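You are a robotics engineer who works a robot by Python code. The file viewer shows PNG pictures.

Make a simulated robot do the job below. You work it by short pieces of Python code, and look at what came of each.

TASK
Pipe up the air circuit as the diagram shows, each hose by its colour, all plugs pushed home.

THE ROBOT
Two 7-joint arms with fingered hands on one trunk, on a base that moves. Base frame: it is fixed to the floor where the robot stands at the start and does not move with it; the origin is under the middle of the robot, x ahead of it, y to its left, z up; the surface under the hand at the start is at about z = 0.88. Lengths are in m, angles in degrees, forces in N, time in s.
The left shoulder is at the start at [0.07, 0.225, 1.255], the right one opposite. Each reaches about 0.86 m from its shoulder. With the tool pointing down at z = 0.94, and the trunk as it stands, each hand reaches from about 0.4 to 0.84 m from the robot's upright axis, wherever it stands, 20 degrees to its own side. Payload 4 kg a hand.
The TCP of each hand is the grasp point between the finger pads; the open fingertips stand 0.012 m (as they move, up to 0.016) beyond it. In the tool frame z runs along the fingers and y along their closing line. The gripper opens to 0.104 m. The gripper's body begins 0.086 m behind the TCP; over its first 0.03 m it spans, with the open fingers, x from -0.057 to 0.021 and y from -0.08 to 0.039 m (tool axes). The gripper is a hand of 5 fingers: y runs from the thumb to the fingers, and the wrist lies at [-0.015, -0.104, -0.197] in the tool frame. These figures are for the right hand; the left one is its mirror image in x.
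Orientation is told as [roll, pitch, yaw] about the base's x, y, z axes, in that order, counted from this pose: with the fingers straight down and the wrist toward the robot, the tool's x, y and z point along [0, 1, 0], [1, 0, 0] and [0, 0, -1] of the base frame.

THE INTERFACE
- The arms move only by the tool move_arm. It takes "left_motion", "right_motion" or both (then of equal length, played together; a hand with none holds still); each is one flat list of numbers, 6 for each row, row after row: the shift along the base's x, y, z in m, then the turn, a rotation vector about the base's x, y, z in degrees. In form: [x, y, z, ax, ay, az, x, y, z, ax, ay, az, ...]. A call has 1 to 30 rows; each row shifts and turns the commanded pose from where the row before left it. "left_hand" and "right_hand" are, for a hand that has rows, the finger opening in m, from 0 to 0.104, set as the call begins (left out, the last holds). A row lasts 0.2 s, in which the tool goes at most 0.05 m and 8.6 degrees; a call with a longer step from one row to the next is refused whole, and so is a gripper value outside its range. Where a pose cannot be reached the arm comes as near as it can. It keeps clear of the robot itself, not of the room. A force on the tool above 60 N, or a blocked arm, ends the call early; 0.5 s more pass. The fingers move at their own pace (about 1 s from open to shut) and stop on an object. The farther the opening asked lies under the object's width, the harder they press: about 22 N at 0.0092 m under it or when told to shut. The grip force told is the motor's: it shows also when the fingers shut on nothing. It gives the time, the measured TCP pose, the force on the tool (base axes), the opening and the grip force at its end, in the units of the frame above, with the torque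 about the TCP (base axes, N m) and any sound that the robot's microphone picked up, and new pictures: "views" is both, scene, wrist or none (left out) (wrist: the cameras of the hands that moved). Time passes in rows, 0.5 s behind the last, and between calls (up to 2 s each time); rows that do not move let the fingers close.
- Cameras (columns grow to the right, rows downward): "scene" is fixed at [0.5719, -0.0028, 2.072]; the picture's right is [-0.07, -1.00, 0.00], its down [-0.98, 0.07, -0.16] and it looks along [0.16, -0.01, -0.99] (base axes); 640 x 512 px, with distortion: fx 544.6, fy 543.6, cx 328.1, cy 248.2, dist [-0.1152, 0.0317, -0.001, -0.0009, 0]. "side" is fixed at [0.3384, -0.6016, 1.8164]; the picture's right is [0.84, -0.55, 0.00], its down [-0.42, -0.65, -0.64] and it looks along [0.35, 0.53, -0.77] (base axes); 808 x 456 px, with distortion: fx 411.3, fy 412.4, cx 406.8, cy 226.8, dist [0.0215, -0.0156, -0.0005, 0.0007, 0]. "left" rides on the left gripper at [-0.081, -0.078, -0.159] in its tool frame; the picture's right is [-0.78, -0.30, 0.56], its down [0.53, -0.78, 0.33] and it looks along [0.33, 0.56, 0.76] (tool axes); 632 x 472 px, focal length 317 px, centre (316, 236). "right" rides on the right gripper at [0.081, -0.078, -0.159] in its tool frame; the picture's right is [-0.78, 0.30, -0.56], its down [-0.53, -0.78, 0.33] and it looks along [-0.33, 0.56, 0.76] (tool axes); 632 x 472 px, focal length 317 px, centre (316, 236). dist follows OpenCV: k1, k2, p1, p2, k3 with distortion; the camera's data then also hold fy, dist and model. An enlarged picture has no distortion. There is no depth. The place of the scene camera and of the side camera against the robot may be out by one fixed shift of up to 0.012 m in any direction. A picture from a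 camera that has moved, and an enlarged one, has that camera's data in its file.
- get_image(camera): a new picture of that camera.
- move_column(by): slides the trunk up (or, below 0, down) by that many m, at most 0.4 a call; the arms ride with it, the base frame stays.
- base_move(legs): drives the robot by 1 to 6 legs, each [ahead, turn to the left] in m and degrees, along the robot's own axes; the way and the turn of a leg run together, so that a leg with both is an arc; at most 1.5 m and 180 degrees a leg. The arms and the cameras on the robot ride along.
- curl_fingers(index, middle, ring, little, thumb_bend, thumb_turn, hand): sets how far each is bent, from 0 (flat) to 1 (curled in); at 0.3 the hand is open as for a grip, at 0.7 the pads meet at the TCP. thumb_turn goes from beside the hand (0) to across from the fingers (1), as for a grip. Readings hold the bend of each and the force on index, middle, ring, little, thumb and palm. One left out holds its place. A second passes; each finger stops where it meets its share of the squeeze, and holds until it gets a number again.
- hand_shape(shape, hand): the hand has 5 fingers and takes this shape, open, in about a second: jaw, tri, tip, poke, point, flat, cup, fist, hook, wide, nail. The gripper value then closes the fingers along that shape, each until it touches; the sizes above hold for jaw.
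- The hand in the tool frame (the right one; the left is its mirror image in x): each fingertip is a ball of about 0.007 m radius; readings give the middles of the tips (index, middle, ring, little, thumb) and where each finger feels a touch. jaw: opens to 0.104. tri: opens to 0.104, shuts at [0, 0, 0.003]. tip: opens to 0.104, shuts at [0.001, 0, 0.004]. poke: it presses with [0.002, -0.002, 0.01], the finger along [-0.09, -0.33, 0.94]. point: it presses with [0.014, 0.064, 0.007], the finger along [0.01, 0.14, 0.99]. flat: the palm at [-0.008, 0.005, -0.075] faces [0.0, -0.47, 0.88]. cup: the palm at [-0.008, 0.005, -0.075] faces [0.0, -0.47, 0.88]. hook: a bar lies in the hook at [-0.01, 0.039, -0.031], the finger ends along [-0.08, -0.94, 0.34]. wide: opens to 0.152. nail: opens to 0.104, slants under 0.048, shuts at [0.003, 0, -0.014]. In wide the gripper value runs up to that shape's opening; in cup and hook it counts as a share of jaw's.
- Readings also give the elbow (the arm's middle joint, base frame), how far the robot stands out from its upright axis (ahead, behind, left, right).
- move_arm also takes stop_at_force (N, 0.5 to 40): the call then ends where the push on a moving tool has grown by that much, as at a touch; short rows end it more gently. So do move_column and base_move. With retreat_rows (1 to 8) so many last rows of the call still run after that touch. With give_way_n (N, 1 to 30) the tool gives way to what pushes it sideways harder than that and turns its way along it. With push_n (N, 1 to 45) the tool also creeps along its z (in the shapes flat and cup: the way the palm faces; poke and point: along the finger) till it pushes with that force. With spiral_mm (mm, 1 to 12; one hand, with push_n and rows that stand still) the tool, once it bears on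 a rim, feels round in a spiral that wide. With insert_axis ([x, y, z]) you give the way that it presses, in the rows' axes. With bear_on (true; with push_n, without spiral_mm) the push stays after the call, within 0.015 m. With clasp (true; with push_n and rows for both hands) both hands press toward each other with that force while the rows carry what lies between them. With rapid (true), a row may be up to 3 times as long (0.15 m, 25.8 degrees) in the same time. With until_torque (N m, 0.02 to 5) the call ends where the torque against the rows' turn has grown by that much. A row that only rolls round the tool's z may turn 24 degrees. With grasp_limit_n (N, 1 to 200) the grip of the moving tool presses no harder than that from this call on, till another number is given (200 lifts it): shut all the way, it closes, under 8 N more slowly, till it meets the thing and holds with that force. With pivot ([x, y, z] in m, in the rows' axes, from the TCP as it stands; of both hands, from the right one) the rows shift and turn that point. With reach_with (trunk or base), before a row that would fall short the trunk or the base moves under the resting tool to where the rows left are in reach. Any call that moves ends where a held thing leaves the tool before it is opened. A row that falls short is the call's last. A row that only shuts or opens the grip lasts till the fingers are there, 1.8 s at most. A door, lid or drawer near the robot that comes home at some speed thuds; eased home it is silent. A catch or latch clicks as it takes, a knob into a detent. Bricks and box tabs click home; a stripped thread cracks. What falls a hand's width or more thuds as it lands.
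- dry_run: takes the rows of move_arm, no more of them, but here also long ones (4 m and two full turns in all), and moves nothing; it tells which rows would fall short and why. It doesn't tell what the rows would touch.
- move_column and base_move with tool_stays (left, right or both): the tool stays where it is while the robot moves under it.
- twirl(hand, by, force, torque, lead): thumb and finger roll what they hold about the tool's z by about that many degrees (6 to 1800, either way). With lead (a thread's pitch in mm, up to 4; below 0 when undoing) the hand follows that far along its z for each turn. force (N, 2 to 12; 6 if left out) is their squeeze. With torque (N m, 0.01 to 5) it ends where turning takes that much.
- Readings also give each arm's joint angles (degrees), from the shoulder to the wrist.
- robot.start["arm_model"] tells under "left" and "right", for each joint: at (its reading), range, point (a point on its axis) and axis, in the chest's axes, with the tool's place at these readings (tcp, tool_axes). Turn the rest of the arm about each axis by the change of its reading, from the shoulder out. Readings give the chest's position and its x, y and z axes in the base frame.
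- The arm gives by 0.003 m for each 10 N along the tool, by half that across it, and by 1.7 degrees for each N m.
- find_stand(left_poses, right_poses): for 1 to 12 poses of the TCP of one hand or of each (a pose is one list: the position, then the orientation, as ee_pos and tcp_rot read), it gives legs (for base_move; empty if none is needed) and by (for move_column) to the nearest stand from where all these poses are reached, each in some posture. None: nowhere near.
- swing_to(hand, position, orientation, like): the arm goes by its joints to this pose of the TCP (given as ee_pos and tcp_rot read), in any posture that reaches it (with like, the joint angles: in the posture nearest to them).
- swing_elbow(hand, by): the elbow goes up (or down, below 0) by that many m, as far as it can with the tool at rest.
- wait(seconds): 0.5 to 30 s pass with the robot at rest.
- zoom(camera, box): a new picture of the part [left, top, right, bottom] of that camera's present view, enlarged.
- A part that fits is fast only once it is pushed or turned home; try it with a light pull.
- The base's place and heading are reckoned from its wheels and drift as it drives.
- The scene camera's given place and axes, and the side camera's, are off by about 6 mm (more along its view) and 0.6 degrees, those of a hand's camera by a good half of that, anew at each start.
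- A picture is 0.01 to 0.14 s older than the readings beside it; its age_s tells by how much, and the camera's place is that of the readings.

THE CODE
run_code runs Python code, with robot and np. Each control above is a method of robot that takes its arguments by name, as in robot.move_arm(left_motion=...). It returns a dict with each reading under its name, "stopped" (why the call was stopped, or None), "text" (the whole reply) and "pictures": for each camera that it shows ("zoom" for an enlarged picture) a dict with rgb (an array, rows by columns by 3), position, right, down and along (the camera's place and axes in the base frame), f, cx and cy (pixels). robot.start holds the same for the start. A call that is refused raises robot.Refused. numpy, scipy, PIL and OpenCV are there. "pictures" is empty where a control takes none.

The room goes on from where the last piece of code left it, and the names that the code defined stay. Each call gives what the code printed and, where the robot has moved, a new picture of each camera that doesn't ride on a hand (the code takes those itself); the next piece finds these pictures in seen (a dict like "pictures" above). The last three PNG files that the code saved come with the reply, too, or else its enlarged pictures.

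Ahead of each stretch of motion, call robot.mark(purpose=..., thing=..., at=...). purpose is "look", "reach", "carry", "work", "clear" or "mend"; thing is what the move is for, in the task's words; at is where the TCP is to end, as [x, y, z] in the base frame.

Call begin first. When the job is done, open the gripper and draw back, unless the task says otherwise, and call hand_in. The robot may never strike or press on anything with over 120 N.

Request:
begin()

```text
The code runs in /workdir/runs/start0.
time_s: 0.0
left_ee_pos: [0.5506, 0.2628, 1.2747]
left_tcp_rot: [0.0, -0.1, 0.0]
left_force: [0.0, 1.0, 1.2]
left_ft_torque: [-0.02, -0.01, -0.05]
left_finger_gap: 0.1036
left_finger_force: 0.1
left_shape: jaw
left_bend: [0.3, 0.3, 0.3, 0.3, 0.3, 0.97]
left_finger forces: [0.0, 0.0, 0.0, 0.1, 0.1, 0.0]
left_fingertips: [[-0.0067, 0.0575, 0.0031], [0.011, 0.0591, 0.0047], [0.0278, 0.0603, 0.0005], [0.0424, 0.057, -0.0189], [0.0006, -0.0592, 0.0016]]
left_joint angles: [88.9, 47.5, -46.7, 101.1, 67.4, -106.5, 40.7]
left_elbow: [0.3056, 0.4564, 1.2644]
right_ee_pos: [0.4833, -0.2428, 1.2053]
right_tcp_rot: [-0.1, -0.1, 0.0]
right_force: [-0.5, 0.4, 1.5]
right_ft_torque: [0.01, 0.03, -0.01]
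right_finger_gap: 0.1036
right_finger_force: 0.0
right_shape: jaw
right_bend: [0.3, 0.3, 0.3, 0.3, 0.3, 0.97]
right_finger forces: [0.0, 0.0, 0.1, 0.0, 0.0, 0.0]
right_fingertips: [[0.0051, 0.0576, 0.0032], [-0.0102, 0.0588, 0.0043], [-0.0282, 0.0598, 0.0006], [-0.0437, 0.0579, -0.0184], [0.0, -0.059, 0.0018]]
right_joint angles: [74.2, 53.0, -39.5, 122.5, -113.0, 108.0, -127.8]
right_elbow: [0.2756, -0.478, 1.2121]
trunk travel left (down, up): [-0.75, 0.19]
robot x, y, heading: [0.0035, -0.0043, -0.3]
stands out: [0.627, 0.27, 0.539, 0.56]
chest position: [-0.0001, -0.0006, 1.254]
chest axes: [[1.0, 0.0, -0.0002], [0.0, 1.0, 0.0], [0.0002, 0.0, 1.0]]
at 0 s; pictures: scene, side
```

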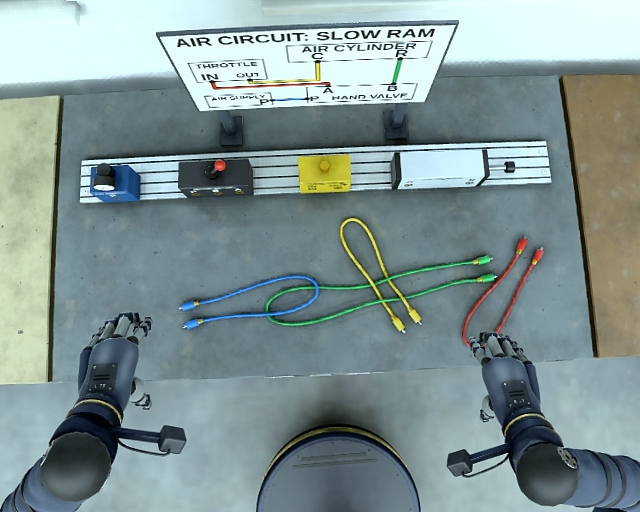

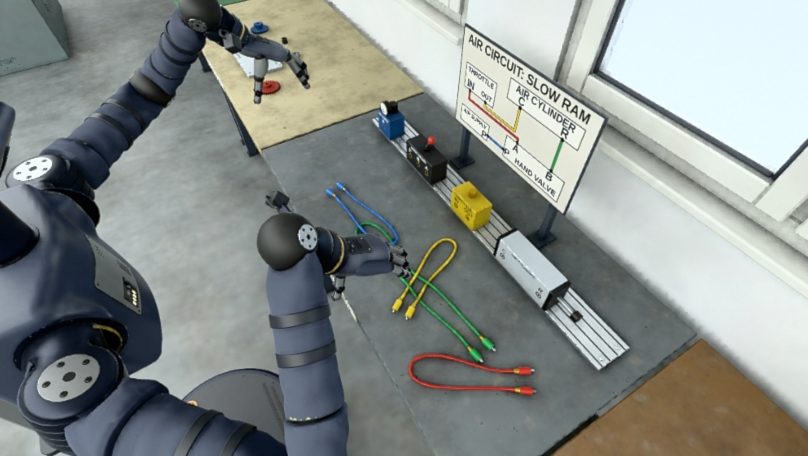

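```python
from PIL import Image
import json
def save(p,name):
    Image.fromarray(np.asarray(p['rgb']).astype(np.uint8)).save(name)
print(robot.start.keys())
for k,p in robot.start['pictures'].items():
    print(k,{a:b for a,b in p.items() if a!='rgb'})
r=robot.zoom(camera='scene',box=[150,10,470,130]); save(r['pictures']['zoom'],'a.png')
print({a:b for a,b in r['pictures']['zoom'].items() if a!='rgb'}, r['pictures']['zoom']['rgb'].shape)
r=robot.zoom(camera='scene',box=[70,130,280,230]); save(r['pictures']['zoom'],'b.png')
r=robot.zoom(camera='scene',box=[280,125,540,225]); save(r['pictures']['zoom'],'c.png')
```

```text
dict_keys(['stopped', 'text', 'time_s', 'left_ee_pos', 'left_tcp_rot', 'left_force', 'left_ft_torque', 'left_finger_gap', 'left_finger_force', 'left_shape', 'left_bend', 'left_finger forces', 'left_fingertips', 'left_joint angles', 'left_elbow', 'right_ee_pos', 'right_tcp_rot', 'right_force', 'right_ft_torque', 'right_finger_gap', 'right_finger_force', 'right_shape', 'right_bend', 'right_finger forces', 'right_fingertips', 'right_joint angles', 'right_elbow', 'trunk travel left (down, up)', 'robot x, y, heading', 'stands out', 'chest position', 'chest axes', 'pictures', 'arm_model'])
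scene {'position': array([ 0.5719, -0.0028,  2.072 ]), 'right': array([-0.0747, -0.9972,  0.    ]), 'down': array([-0.9837,  0.0737, -0.1641]), 'along': array([ 0.1637, -0.0123, -0.9864]), 'f': 544.6, 'cx': 328.1, 'cy': 248.2, 'fy': 543.6, 'dist': array([-0.1152,  0.0317, -0.001 , -0.0009,  0.    ]), 'model': 'radial', 'age_s': 0.045}
right {'position': array([ 0.4045, -0.1611,  1.3635]), 'right': array([ 0.2962, -0.7754,  0.5577]), 'down': array([-0.7771, -0.535 , -0.3313]), 'along': array([ 0.5553, -0.3353, -0.7611]), 'f': 317.2, 'cx': 316.0, 'cy': 236.0, 'age_s': 0.028}
left {'position': array([0.4728, 0.1804, 1.4359]), 'right': array([-0.2965, -0.7769, -0.5554]), 'down': array([-0.7764,  0.5347, -0.3335]), 'along': array([ 0.5561,  0.3324, -0.7618]), 'f': 317.2, 'cx': 316.0, 'cy': 236.0, 'age_s': 0.025}
side {'position': array([ 0.3384, -0.6016,  1.8164]), 'right': array([ 0.8384, -0.5451,  0.    ]), 'down': array([-0.42  , -0.646 , -0.6374]), 'along': array([ 0.3475,  0.5344, -0.7705]), 'f': 411.3, 'cx': 406.8, 'cy': 226.8, 'fy': 412.4, 'dist': array([ 0.0215, -0.0156, -0.0005,  0.0007,  0.    ]), 'model': 'radial', 'age_s': 0.026}
{'position': array([ 0.5719, -0.0028,  2.072 ]), 'right': array([-0.0747, -0.9972,  0.    ]), 'down': array([-0.9837,  0.0737, -0.1641]), 'along': array([ 0.1637, -0.0123, -0.9864]), 'f': 1055.8, 'cx': 356.3, 'cy': 548.9, 'age_s': 0.045} (512, 640, 3)
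at 0 s; pictures: a.png, b.png, c.png
```

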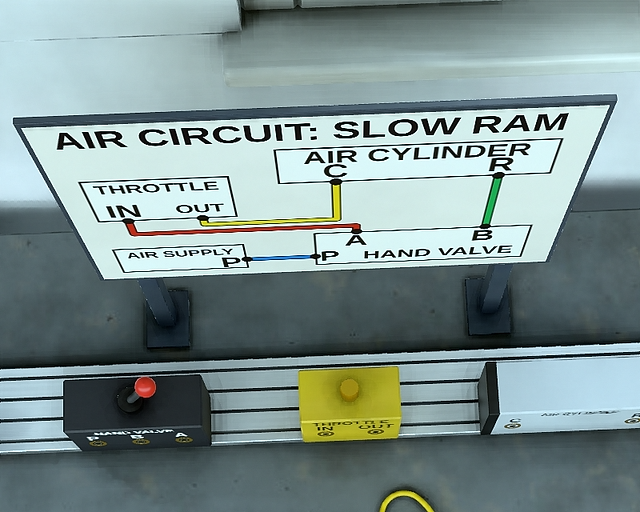

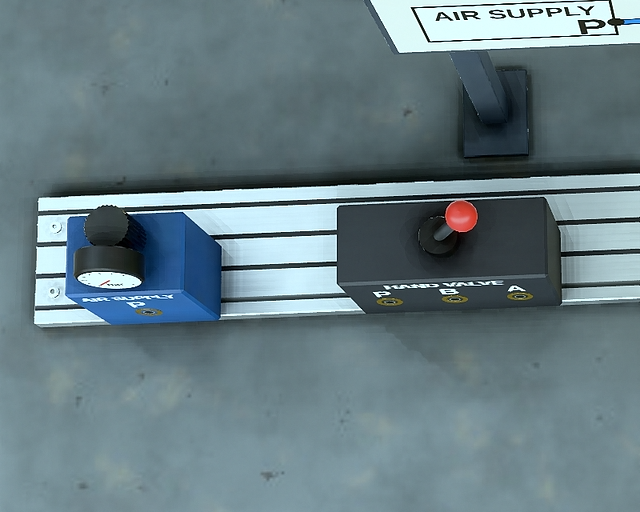

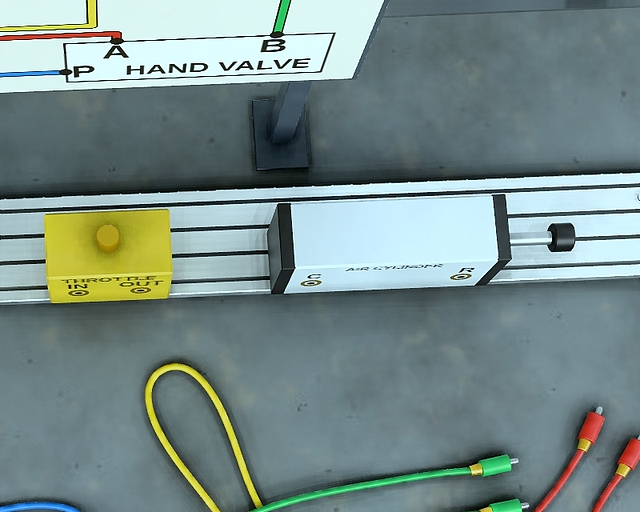

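```python
Z={}
def zoom(cam,box,name):
    r=robot.zoom(camera=cam,box=box); p=r['pictures']['zoom']; Z[name]=p; save(p,name+'.png'); return p
zoom('scene',[165,255,345,345],'s_blue')
zoom('scene',[330,205,450,345],'s_yel')
zoom('scene',[440,225,560,355],'s_red')
print(robot.start['arm_model'])
```

```text
{'left': {'at': [88.9, 47.49, -46.75, 101.1, 67.38, -106.5, 40.68], 'range': [[-66.0, 170.0], [-23.0, 147.0], [-147.0, 147.0], [2.0, 144.0], [-164.0, 164.0], [-115.0, 115.0], [-172.0, 172.0]], 'point': [[0.0698, 0.155, 0.0001], [0.0698, 0.225, 0.0001], [0.1366, 0.298, -0.0012], [0.3037, 0.4584, 0.0093], [0.3597, 0.409, 0.0776], [0.446, 0.2773, 0.2177], [0.4791, 0.2773, 0.1738]], 'axis': [[0.0, -1.0, 0.0], [0.019, 0.0, 0.9998], [-0.6755, -0.7372, 0.0129], [0.4912, -0.463, -0.7378], [-0.4095, 0.6249, -0.6647], [-0.5207, -0.7584, -0.3921], [-0.602, 0.0005, 0.7985]], 'slides': [False, False, False, False, False, False, False], 'tcp': [0.5505, 0.2622, 0.0205], 'tool_axes': [[0.0002, 1.0, -0.0004], [1.0, -0.0002, 0.0002], [0.0002, -0.0004, -1.0]]}, 'right': {'at': [74.17, 53.02, -39.47, 122.47, -112.97, 108.03, -127.8], 'range': [[-66.0, 170.0], [-23.0, 147.0], [-147.0, 147.0], [2.0, 144.0], [-164.0, 164.0], [-115.0, 115.0], [-172.0, 172.0]], 'point': [[0.0698, -0.155, 0.0001], [0.0698, -0.225, 0.0001], [0.1271, -0.3041, -0.0162], [0.2747, -0.481, -0.0419], [0.3197, -0.4158, 0.0211], [0.3785, -0.2574, 0.1471], [0.4116, -0.2574, 0.1032]], 'axis': [[0.0, -1.0, 0.0], [-0.2726, 0.0, -0.9621], [0.5787, -0.7989, -0.1639], [-0.4201, -0.4643, 0.7797], [0.279, 0.7515, 0.5979], [-0.6311, 0.6127, -0.4757], [0.6019, 0.0, -0.7985]], 'slides': [False, False, False, False, False, False, False], 'tcp': [0.4829, -0.2424, -0.0501], 'tool_axes': [[-0.0001, 1.0, -0.0001], [1.0, 0.0001, 0.0002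], [0.0002, -0.0001, -1.0]]}}
at 0 s; pictures: s_blue.png, s_yel.png, s_red.png
```

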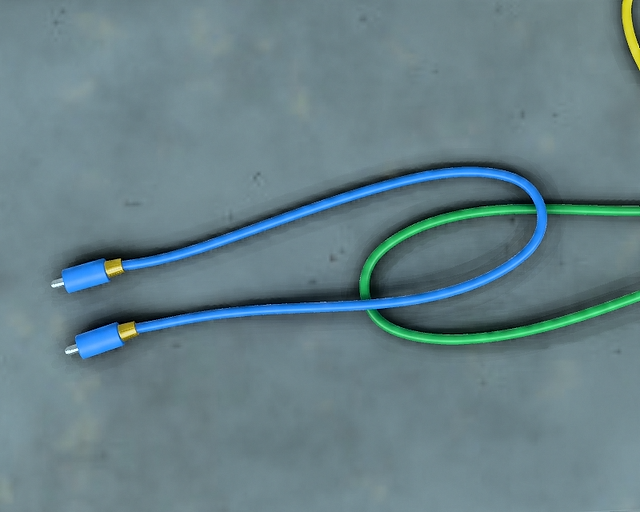

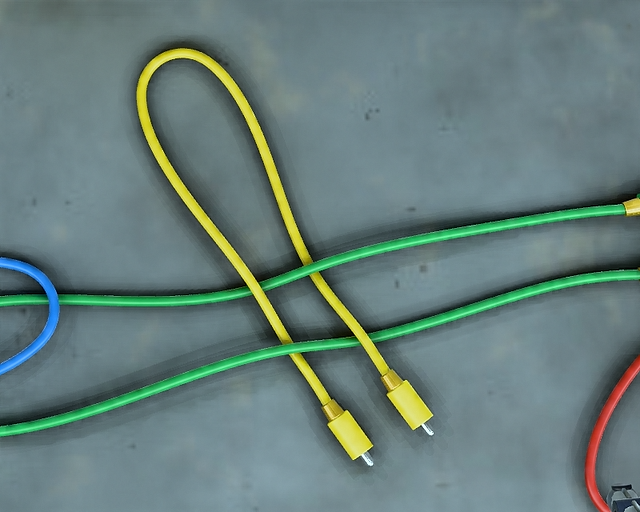

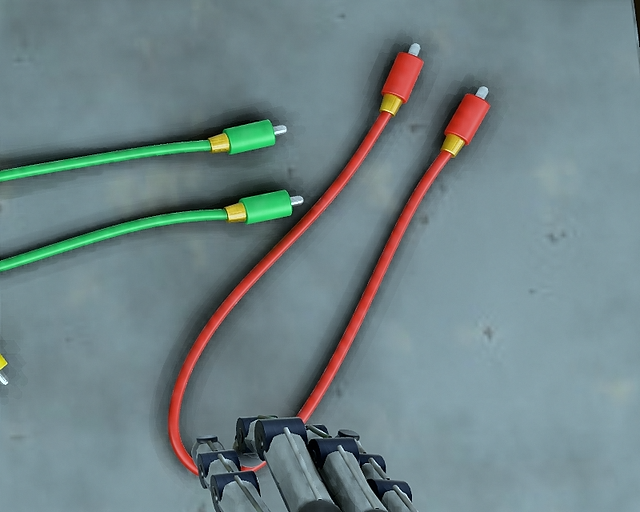

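```python
zoom('side',[360,90,500,230],'d_left')
zoom('side',[440,170,600,330],'d_right')
zoom('side',[380,280,560,410],'d_hose')
```

```text
at 0 s; pictures: d_left.png, d_right.png, d_hose.png
```

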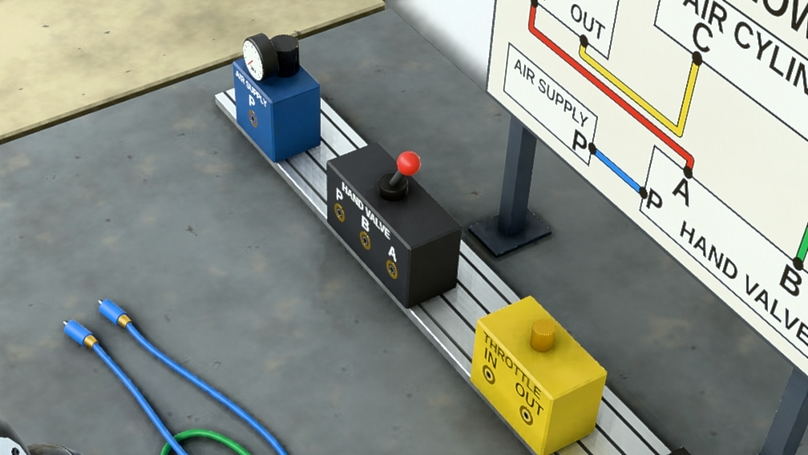

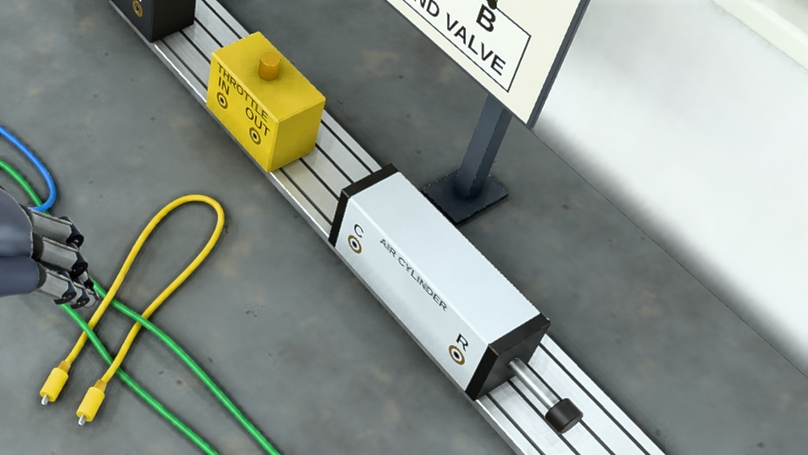

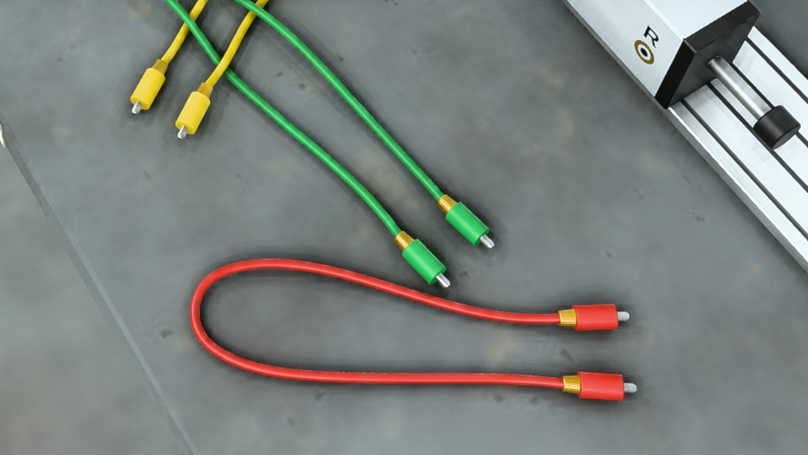

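```python
for c in ['left','right']:
    r=robot.get_image(camera=c); Z['h0'+c]=r['pictures'][c]; save(Z['h0'+c],c+'.png')
```

```text
at 0 s; pictures: left.png, right.png
```

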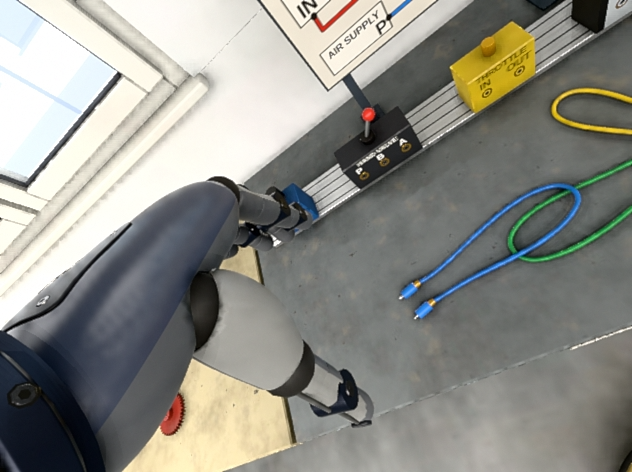

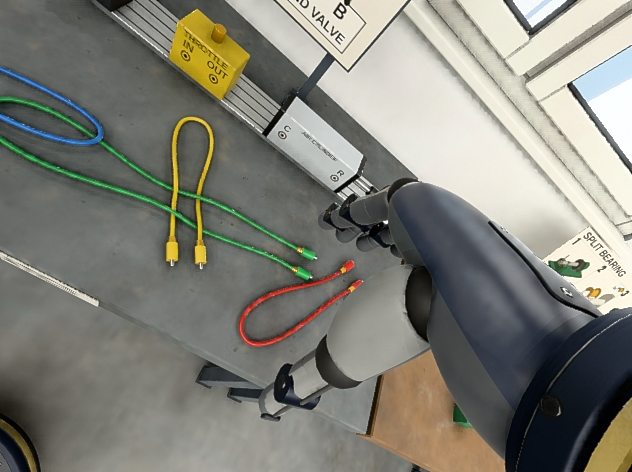

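```python
import cv2
from scipy.spatial.transform import Rotation as Rot
from scipy.optimize import least_squares
def ray(p,uv):
    u,v=uv
    if 'dist' in p and p.get('dist') is not None and np.any(np.asarray(p['dist'])!=0):
        K=np.array([[p['f'],0,p['cx']],[0,p.get('fy',p['f']),p['cy']],[0,0,1.]])
        x,y=cv2.undistortPoints(np.array([[[u,v]]],float),K,np.asarray(p['dist'],float))[0,0]
    else:
        x,y=(u-p['cx'])/p['f'],(v-p['cy'])/p.get('fy',p['f'])
    d=np.asarray(p['right'])*x+np.asarray(p['down'])*y+np.asarray(p['along'])
    return np.asarray(p['position'],float),d/np.linalg.norm(d)
def proj(p,X):
    d=np.asarray(X,float)-p['position']
    x,y,z=d@p['right'],d@p['down'],d@p['along']
    x/=z;y/=z
    if 'dist' in p and p.get('dist') is not None:
        k1,k2,p1,p2,k3=p['dist']; r2=x*x+y*y; s=1+k1*r2+k2*r2*r2+k3*r2**3
        x,y=x*s+2*p1*x*y+p2*(r2+2*x*x), y*s+p1*(r2+2*y*y)+2*p2*x*y
    return np.array([p['cx']+p['f']*x,p['cy']+p.get('fy',p['f'])*y])
def tri(obs):
    A=np.zeros((3,3));b=np.zeros(3);rs=[]
    for p,uv in obs:
        o,d=ray(p,uv);M=np.eye(3)-np.outer(d,d);A+=M;b+=M@o;rs.append((o,M))
    X=np.linalg.solve(A,b)
    return X,[round(float(np.linalg.norm(M@(X-o)))*1000,1) for o,M in rs]
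def onz(p,uv,z):
    o,d=ray(p,uv);return o+d*(z-o[2])/d[2]
np.set_printoptions(precision=4,suppress=True,linewidth=160)
S=robot.start['pictures']
rough={
'sP':[(S['scene'],(118,200)),(Z['d_left'],(253,119))],
'vP':[(Z['h0left'],(364,176)),(Z['d_left'],(340,213))],
'vB':[(Z['h0left'],(385,162)),(Z['d_left'],(365,241))],
'vA':[(Z['h0left'],(406,147)),(Z['d_left'],(392,270))],
'tI':[(Z['h0left'],(487,93)),(Z['d_left'],(488,375)),(Z['h0right'],(186,56))],
'tO':[(Z['h0left'],(519,71)),(Z['d_left'],(527,415)),(Z['h0right'],(213,79))],
'cC':[(Z['d_right'],(355,244)),(Z['h0right'],(282,135))],
'cR':[(Z['d_right'],(457,355)),(Z['h0right'],(335,178))]}
P0={}
for k,o in rough.items():
    X,e=tri(o);P0[k]=X;print(k,X,e)
def zat(cam,X,half,base=None):
    b=base if base is not None else S[cam]
    u,v=proj(b,X)
    H,W=b['rgb'].shape[:2]
    hh=half*H/W
    r=robot.zoom(camera=cam,box=[int(round(u-half)),int(round(v-hh)),int(round(u+half)),int(round(v+hh))])
    return r['pictures']['zoom']
def crop(p,X,n=40,sc=3):
    u,v=proj(p,X); u0=int(round(u))-n; v0=int(round(v))-n
    im=Image.fromarray(p['rgb'].astype(np.uint8)).crop((u0,v0,u0+2*n,v0+2*n)).resize((2*n*sc,2*n*sc),Image.BICUBIC)
    return im,u0,v0
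PZ={}
vis={'scene':list(P0),'side':list(P0),'left':['vP','vB','vA','tI','tO'],'right':['tI','tO','cC','cR']}
for cam in vis:
    for k in vis[cam]:
        try: PZ[cam,k]=zat(cam,P0[k],50 if cam!='side' else 64)
        except Exception as e: print(cam,k,e)
sheet=Image.new('RGB',(8*200,4*200))
for i,cam in enumerate(vis):
    for j,k in enumerate(P0):
        if (cam,k) in PZ:
            im,_,_=crop(PZ[cam,k],P0[k],50,2); sheet.paste(im,(j*200,i*200))
sheet.save('sheet.png')
```

```text
sP [0.9065 0.4296 0.9373] [6.2, 6.2]
vP [0.9064 0.2556 0.9285] [5.4, 5.4]
vB [0.9025 0.2058 0.9305] [5.6, 5.6]
vA [0.9014 0.1578 0.9309] [5.2, 5.2]
tI [ 0.8939 -0.0014  0.9253] [3.1, 10.2, 7.7]
tO [ 0.8925 -0.0571  0.925 ] [3.5, 11.0, 8.6]
cC [ 0.8953 -0.2085  0.9179] [8.3, 8.3]
cR [ 0.8873 -0.3471  0.9228] [8.0, 8.0]
at 0 s; pictures: sheet.png
```

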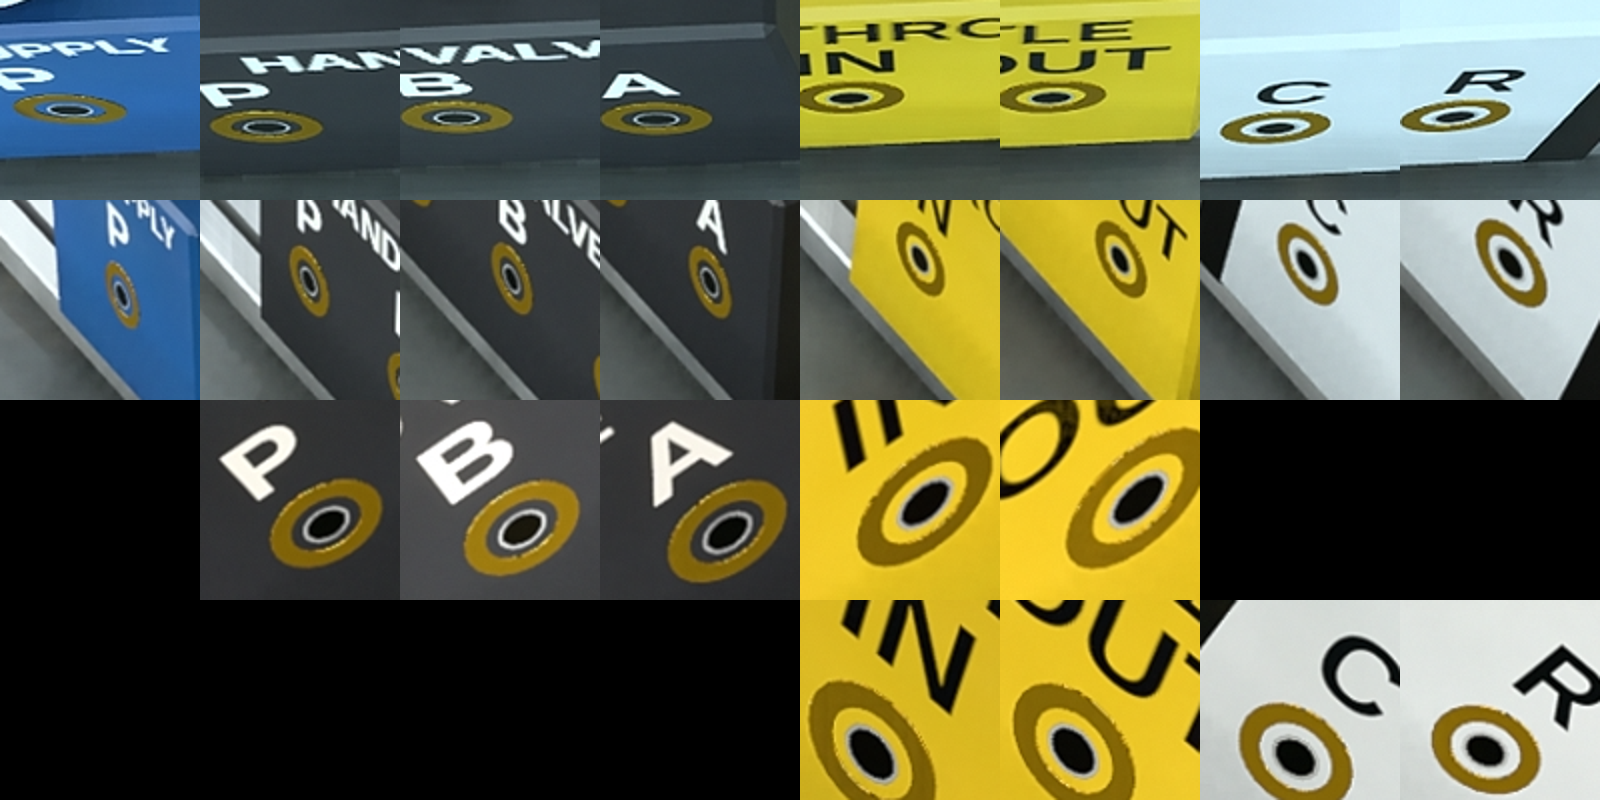

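```python
from scipy import ndimage as ndi
seeds={'scene':[(70,109),(267,127),(456,118),(656,119),(846,98),(1052,97),(1275,128),(1455,116)],
'side':[(122,294),(309,281),(512,278),(711,282),(920,258),(1121,258),(1308,264),(1511,263)],
'left':[None,(326,524),(522,528),(727,531),(925,502),(1138,499),None,None],
'right':[None,None,None,None,(872,754),(1074,753),(1296,757),(1486,750)]}
def darkcen(p,u,v,r=14):
    g=p['rgb'].astype(float).mean(2)
    ui,vi=int(round(u)),int(round(v))
    w=g[vi-r:vi+r+1,ui-r:ui+r+1]
    lo=w[r-1:r+2,r-1:r+2].mean(); th=lo+35
    lab,_=ndi.label(w<th); m=lab==lab[r,r]
    ys,xs=np.nonzero(m)
    return np.array([xs.mean()+ui-r,ys.mean()+vi-r]),m.sum()
OBS=[]
for i,cam in enumerate(vis):
    for j,k in enumerate(P0):
        s=seeds[cam][j]
        if s is None: continue
        p=PZ[cam,k]; _,u0,v0=crop(p,P0[k],50,2)
        u=u0+(s[0]-j*200+.5)/2-.5; v=v0+(s[1]-i*200+.5)/2-.5
        c,n=darkcen(p,u,v,20)
        print(cam,k,np.round([u,v],1),c.round(1),n)
        OBS.append((cam,k,p,c if np.linalg.norm(c-[u,v])<1.2 else np.array([u,v])))
pl={'b1':(189,306),'b2':(192,324),'y1':(399,326),'y2':(415,317),'g1':(484,260),'g2':(488,278),'r1':(522,244),'r2':(538,255)}
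Q0={k:onz(S['scene'],v,0.885) for k,v in pl.items()}
print(Q0)
vis2={'scene':list(Q0),'side':list(Q0),'left':['b1','b2'],'right':['y1','y2','g1','g2','r1','r2']}
for cam in vis2:
    for k in vis2[cam]:
        PZ[cam,k]=zat(cam,Q0[k],50 if cam!='side' else 64)
sheet=Image.new('RGB',(8*240,4*240))
for i,cam in enumerate(vis2):
    for j,k in enumerate(Q0):
        if (cam,k) in PZ:
            im,_,_=crop(PZ[cam,k],Q0[k],120,1); sheet.paste(im,(j*240,i*240))
sheet.save('sheet.png')
```

```text
scene sP [309.8 265.2] [309.6 265.6] 60
scene vP [303.2 272.2] [303.  272.4] 56
scene vB [300.8 265.8] [300.8 265.6] 58
scene vA [299.8 265.2] [299.6 265.5] 61
scene tI [295.8 256.8] [297.2 256.7] 66
scene tO [294.8 256.2] [294.  256.5] 62
scene cC [306.2 270.8] [306.3 270.8] 63
scene cR [293.2 263.8] [293.1 264.1] 61
side sP [414.8 223.8] [414.3 224.3] 28
side vP [405.2 217.2] [404.9 217.3] 30
side vB [410.8 214.8] [410.2 215.1] 32
side vA [412.2 217.8] [411.4 217.7] 38
side tI [415.8 206.8] [415.5 207. ] 44
side tO [413.2 206.8] [412.4 207.3] 53
side cC [407.8 207.8] [406.9 207.9] 68
side cR [413.2 207.2] [412.8 207.4] 90
left vP [329.8 245.8] [329.9 245.7] 156
left vB [326.8 249.8] [326.6 250.3] 177
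left vA [330.2 252.2] [330.2 252.8] 193
left tI [329.2 235.8] [329.1 236.2] 269
left tO [331.8 233.2] [331.9 233.4] 300
right tI [299.8 263.8] [299.3 263.6] 332
right tO [305.8 264.2] [305.1 263. ] 293
right cC [316.8 265.2] [316.1 265.3] 229
right cR [306.8 258.8] [306.1 258.9] 181
{'b1': array([0.6634, 0.2956, 0.885 ]), 'b2': array([0.6236, 0.2906, 0.885 ]), 'y1': array([ 0.5865, -0.1581,  0.885 ]), 'y2': array([ 0.6031, -0.1948,  0.885 ]), 'g1': array([ 0.7163, -0.3614,  0.885 ]), 'g2': array([ 0.6755, -0.3656,  0.885 ]), 'r1': array([ 0.7457, -0.4528,  0.885 ]), 'r2': array([ 0.718 , -0.4864,  0.885 ])}
at 0 s; pictures: sheet.png
```

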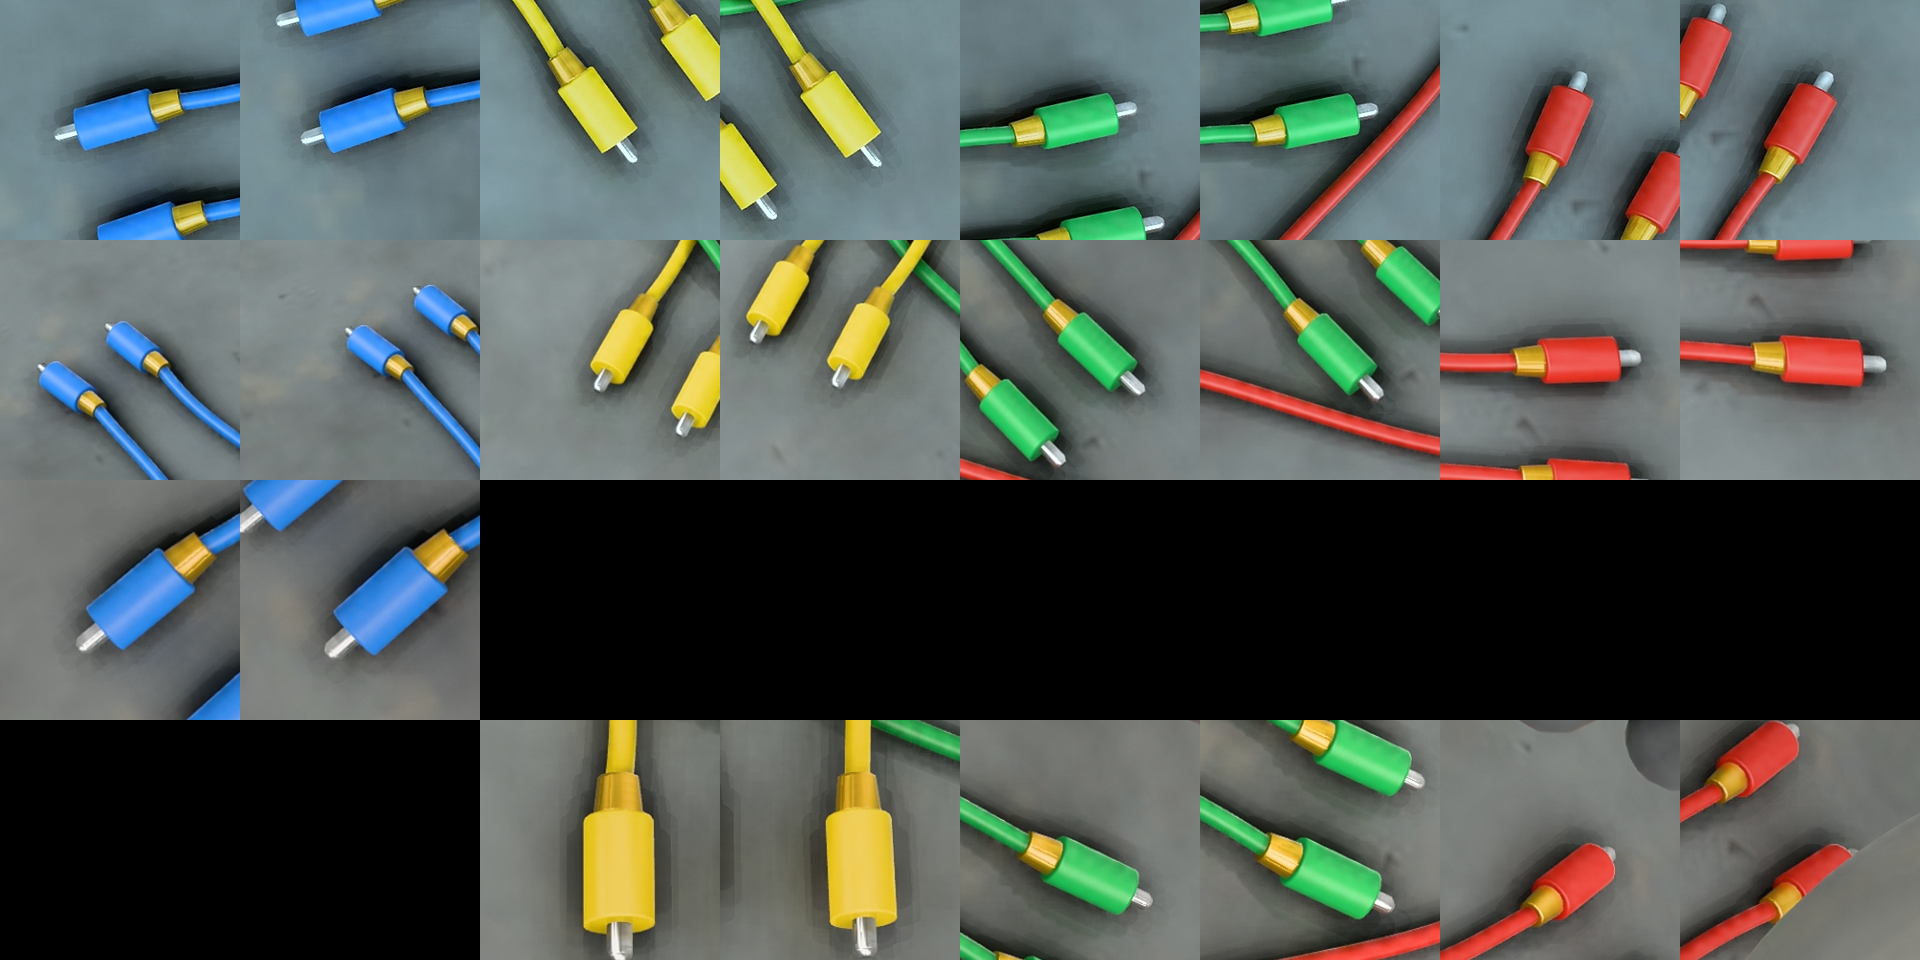

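```python
feat={'scene':{'b1':[(116,119),(55,135)],'b2':[(361,120),(301,138)],'y1':[(597,109),(634,161)],'y2':[(841,114),(879,166)],'g1':[(1076,120),(1137,107)],'g2':[(1318,120),(1378,109)],'r1':[(1560,126),(1581,72)],'r2':[(1801,124),(1829,72)]},
'side':{'b1':[(132,343),(106,324)],'b2':[(372,345),(346,327)],'y1':[(621,346),(600,388)],'y2':[(858,341),(838,384)],'g1':[(1097,353),(1142,391)],'g2':[(1337,355),(1380,397)],'r1':[(1579,360),(1641,357)],'r2':[(1822,361),(1887,365)]},
'left':{'b1':[(141,598),(80,648)],'b2':[(391,600),(329,654)]},
'right':{'y1':[(619,871),None],'y2':[(862,868),(866,954)],'g1':[(1091,876),(1151,903)],'g2':[(1331,878),(1393,906)],'r1':[(1586,874),None]}}
for i,cam in enumerate(vis2):
    for j,k in enumerate(Q0):
        if k in feat[cam]:
            p=PZ[cam,k]; _,u0,v0=crop(p,Q0[k],120,1)
            for s,nm in zip(feat[cam][k],['c','t']):
                if s is not None: OBS.append((cam,k+nm,p,np.array([u0+s[0]-j*240,v0+s[1]-i*240],float)))
def adj(p,c):
    # c: shift (cam axes, m) and rotvec (cam axes, rad)
    R=np.array([p['right'],p['down'],p['along']]).T
    U,_,Vt=np.linalg.svd(R);R=U@Vt
    R2=R@Rot.from_rotvec(c[3:]).as_matrix()
    q=dict(p);q['position']=np.asarray(p['position'])+R@c[:3];q['right'],q['down'],q['along']=R2.T
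    return q
cams=['scene','side','left','right']
sig={'scene':[.007,.007,.009,.007,.007,.007],'side':[.007,.007,.009,.007,.007,.007],'left':[.0025]*3+[.004]*3,'right':[.0025]*3+[.004]*3}
def bundle(OBS):
    names=sorted({o[1] for o in OBS})
    X0=np.array([tri([(o[2],o[3]) for o in OBS if o[1]==n])[0] for n in names])
    def f(x):
        C={c:x[6*i:6*i+6] for i,c in enumerate(cams)}; X=dict(zip(names,x[24:].reshape(-1,3)))
        r=[(proj(adj(p,C[c]),X[n])-uv)/(0.6 if len(n)==2 else 1.5) for c,n,p,uv in OBS]
        r+= [C[c]/sig[c] for c in cams]
        zs=np.array([X[n][2] for n in names if len(n)==3 and n[2]=='c'])
        r.append((zs-zs.mean())/0.0004)
        return np.concatenate(r)
    s=least_squares(f,np.concatenate([np.zeros(24),X0.ravel()]),x_scale=0.001,loss='soft_l1')
    cov=np.linalg.inv(s.jac.T@s.jac)
    return {c:s.x[6*i:6*i+6] for i,c in enumerate(cams)},dict(zip(names,s.x[24:].reshape(-1,3))),s,np.sqrt(np.diag(cov))
C,X,s,sd=bundle(OBS)
for c in C: print(c,C[c][:3]*1000,np.degrees(C[c][3:]))
for i,n in enumerate(X): print(n,X[n],sd[24+3*i:27+3*i]*1000)
print(np.sqrt(np.mean(s.fun**2)),np.abs(s.fun).max())
for k in Q0:
    d=X[k+'t']-X[k+'c'];print(k,np.linalg.norm(d),np.degrees(np.arctan2(d[1],d[0])),d[2])
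zoom('right',[0,230,320,470],'u1');zoom('side',[140,230,440,456],'u2');
```

```text
scene [ 1.9383  5.4069 -1.1771] [0.0336 0.33   0.1589]
side [-5.519   6.1761  2.8219] [-0.2307 -0.0826  0.0409]
left [-0.1706  0.129   6.8798] [-0.0984  0.3321 -0.2851]
right [ 2.8805 -0.2812 -1.8459] [ 0.2693 -0.0818  0.1739]
b1c [0.659  0.2871 0.8903] [3.7499 3.8166 6.4758]
b1t [0.6555 0.3093 0.8873] [3.7536 3.9628 6.6895]
b2c [0.6189 0.2804 0.8904] [3.5217 3.7499 6.4764]
b2t [0.6145 0.3021 0.8874] [3.5232 3.8998 6.6812]
cC [ 0.8828 -0.2111  0.9258] [5.1279 3.2745 6.2952]
cR [ 0.8781 -0.3471  0.9264] [5.1688 4.0158 6.2613]
g1c [ 0.7087 -0.3676  0.8902] [4.1754 4.0297 6.4693]
g1t [ 0.7118 -0.3888  0.8917] [4.2065 4.1638 6.4869]
g2c [ 0.6681 -0.3721  0.8901] [3.9388 4.0272 6.4742]
g2t [ 0.6706 -0.3934  0.8909] [3.9846 4.166  6.4695]
r1c [ 0.7366 -0.4602  0.8905] [4.457  4.6815 6.4784]
r1t [ 0.7559 -0.4711  0.8887] [4.5789 4.7674 6.6134]
r2c [ 0.7093 -0.494   0.8903] [4.3319 4.901  6.4766]
r2t [ 0.7276 -0.5072  0.8894] [4.458  5.0068 6.6073]
sP [0.9048 0.4307 0.9237] [5.4467 4.8295 6.4936]
tI [ 0.8899 -0.0011  0.9252] [5.1327 2.8415 6.3362]
tO [ 0.8881 -0.0573  0.9251] [5.1334 2.8538 6.3536]
vA [0.8954 0.1577 0.9246] [5.1955 3.2088 6.3318]
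vB [0.897  0.2056 0.9245] [5.2275 3.4281 6.3422]
vP [0.8985 0.2535 0.9246] [5.2645 3.6832 6.3561]
y1c [ 0.5837 -0.165   0.8902] [3.3142 2.8261 6.481 ]
y1t [ 0.5661 -0.176   0.8897] [3.3636 2.9204 6.7107]
y2c [ 0.6002 -0.2017  0.8908] [3.4614 3.007  6.5054]
y2t [ 0.5804 -0.2124  0.8966] [3.3825 3.0186 6.5894]
0.935040134812572 7.696380829090155
b1 0.02260143308582082 98.84225909282426 -0.003009840544852649
b2 0.022337608435656024 101.44998967236695 -0.0029787282214760458
y1 0.02081525947330434 -147.98166443593797 -0.00045070485817166883
y2 0.023275984259901707 -151.5547824322426 0.005745105775332382
g1 0.021470391387857553 -81.77206175053334 0.0014834397957328438
g2 0.021455299885516213 -83.27247285932599 0.0007237696706293706
r1 0.022254129556022056 -29.558225349794437 -0.0017937991440886147
r2 0.02255113657779492 -35.81226415941146 -0.00093770531018178
at 0 s; pictures: u1.png, u2.png
```

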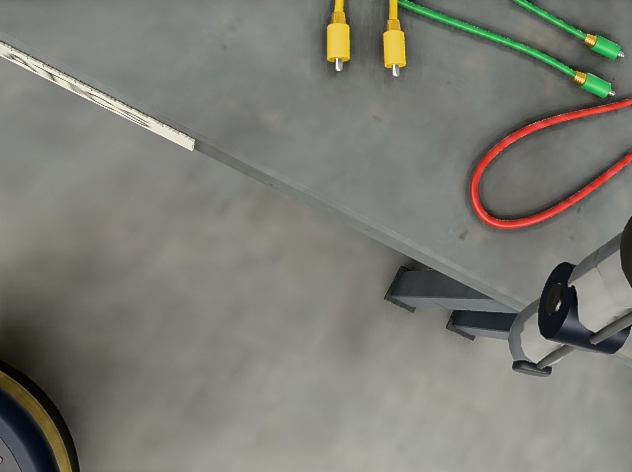

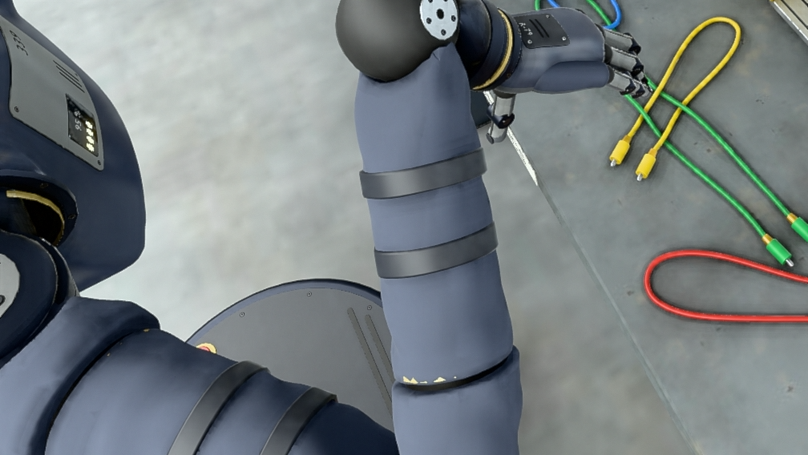

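```python
p=zoom('right',[0,235,110,317],'u1')
p2=zoom('left',[545,300,632,365],'u2')
def rect(p,o,ex,ey,w,h,res):
    us,vs=np.meshgrid(np.arange(0,w,res),np.arange(0,h,res))
    Xw=o+us[...,None]*ex+vs[...,None]*ey
    d=Xw-p['position']
    mx=p['cx']+p['f']*(d@p['right'])/(d@p['along']); my=p['cy']+p['f']*(d@p['down'])/(d@p['along'])
    return cv2.remap(p['rgb'].astype(np.uint8),mx.astype(np.float32),my.astype(np.float32),cv2.INTER_CUBIC)
A={c:adj(S[c],C[c]) for c in cams}
for uv in [(52,381),(330,372),(596,357),(63,96),(560,76)]: print(onz(A['scene'],uv,0.881))
e=onz(adj(Z['u1'],C['right']),(560,400),0.88);print(e)
im=rect(adj(p,C['right']),np.array([0.497,0.16,0.90]),np.array([-0.032,-1,0]),np.array([0,0,-1.]),0.30,0.07,0.0003)
Image.fromarray(im).save('u3.png')
def T(*obs): 
    X_,e=tri([(adj(Z[n] if n in Z else S[n],C[c]),uv) for n,c,uv in obs]); return X_,e
print('lever',T(('b' if 'b' in Z else 'scene','scene',(220,165)),('d_left','side',(408,163)),('h0left','left',(369,115))))
print('thr knob',T(('scene','scene',(324,165)),('d_left','side',(544,328)),('h0left','left',(489,41))))
print('sign BL',T(('scene','scene',(200,112)),('d_left','side',(486,92)),('h0left','left',(330,90))))
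print('sign BR',T(('scene','scene',(425,102)),('d_right','side',(533,127)),('h0right','right',(349,71))))
print('sign TL',T(('scene','scene',(157,32)),('side','side',(465,24))))
print('sign TR',T(('scene','scene',(459,21)),('side','side',(607,119))))
print('gauge',T(('scene','scene',(104,184)),('d_left','side',(253,58))))
```

```text
[0.515  0.6021 0.881 ]
[ 0.4942 -0.0091  0.881 ]
[ 0.4726 -0.601   0.881 ]
[1.1837 0.58   0.881 ]
[ 1.1436 -0.6214  0.881 ]
[ 0.4798 -0.1271  0.88  ]
lever (array([0.9265, 0.1809, 1.022 ]), [1.0, 0.9, 1.0])
thr knob (array([ 0.9189, -0.0308,  0.9943]), [1.7, 0.7, 1.4])
sign BL (array([1.04  , 0.215 , 1.0335]), [0.6, 0.9, 1.3])
sign BR (array([ 1.0289, -0.2473,  1.0339]), [2.5, 2.0, 0.9])
sign TL (array([1.0466, 0.2199, 1.3187]), [3.2, 3.2])
sign TR (array([ 1.0309, -0.2477,  1.3178]), [2.5, 2.5])
gauge (array([0.9131, 0.4313, 0.9961]), [3.2, 3.2])
at 0 s; pictures: u1.png, u2.png, u3.png
```

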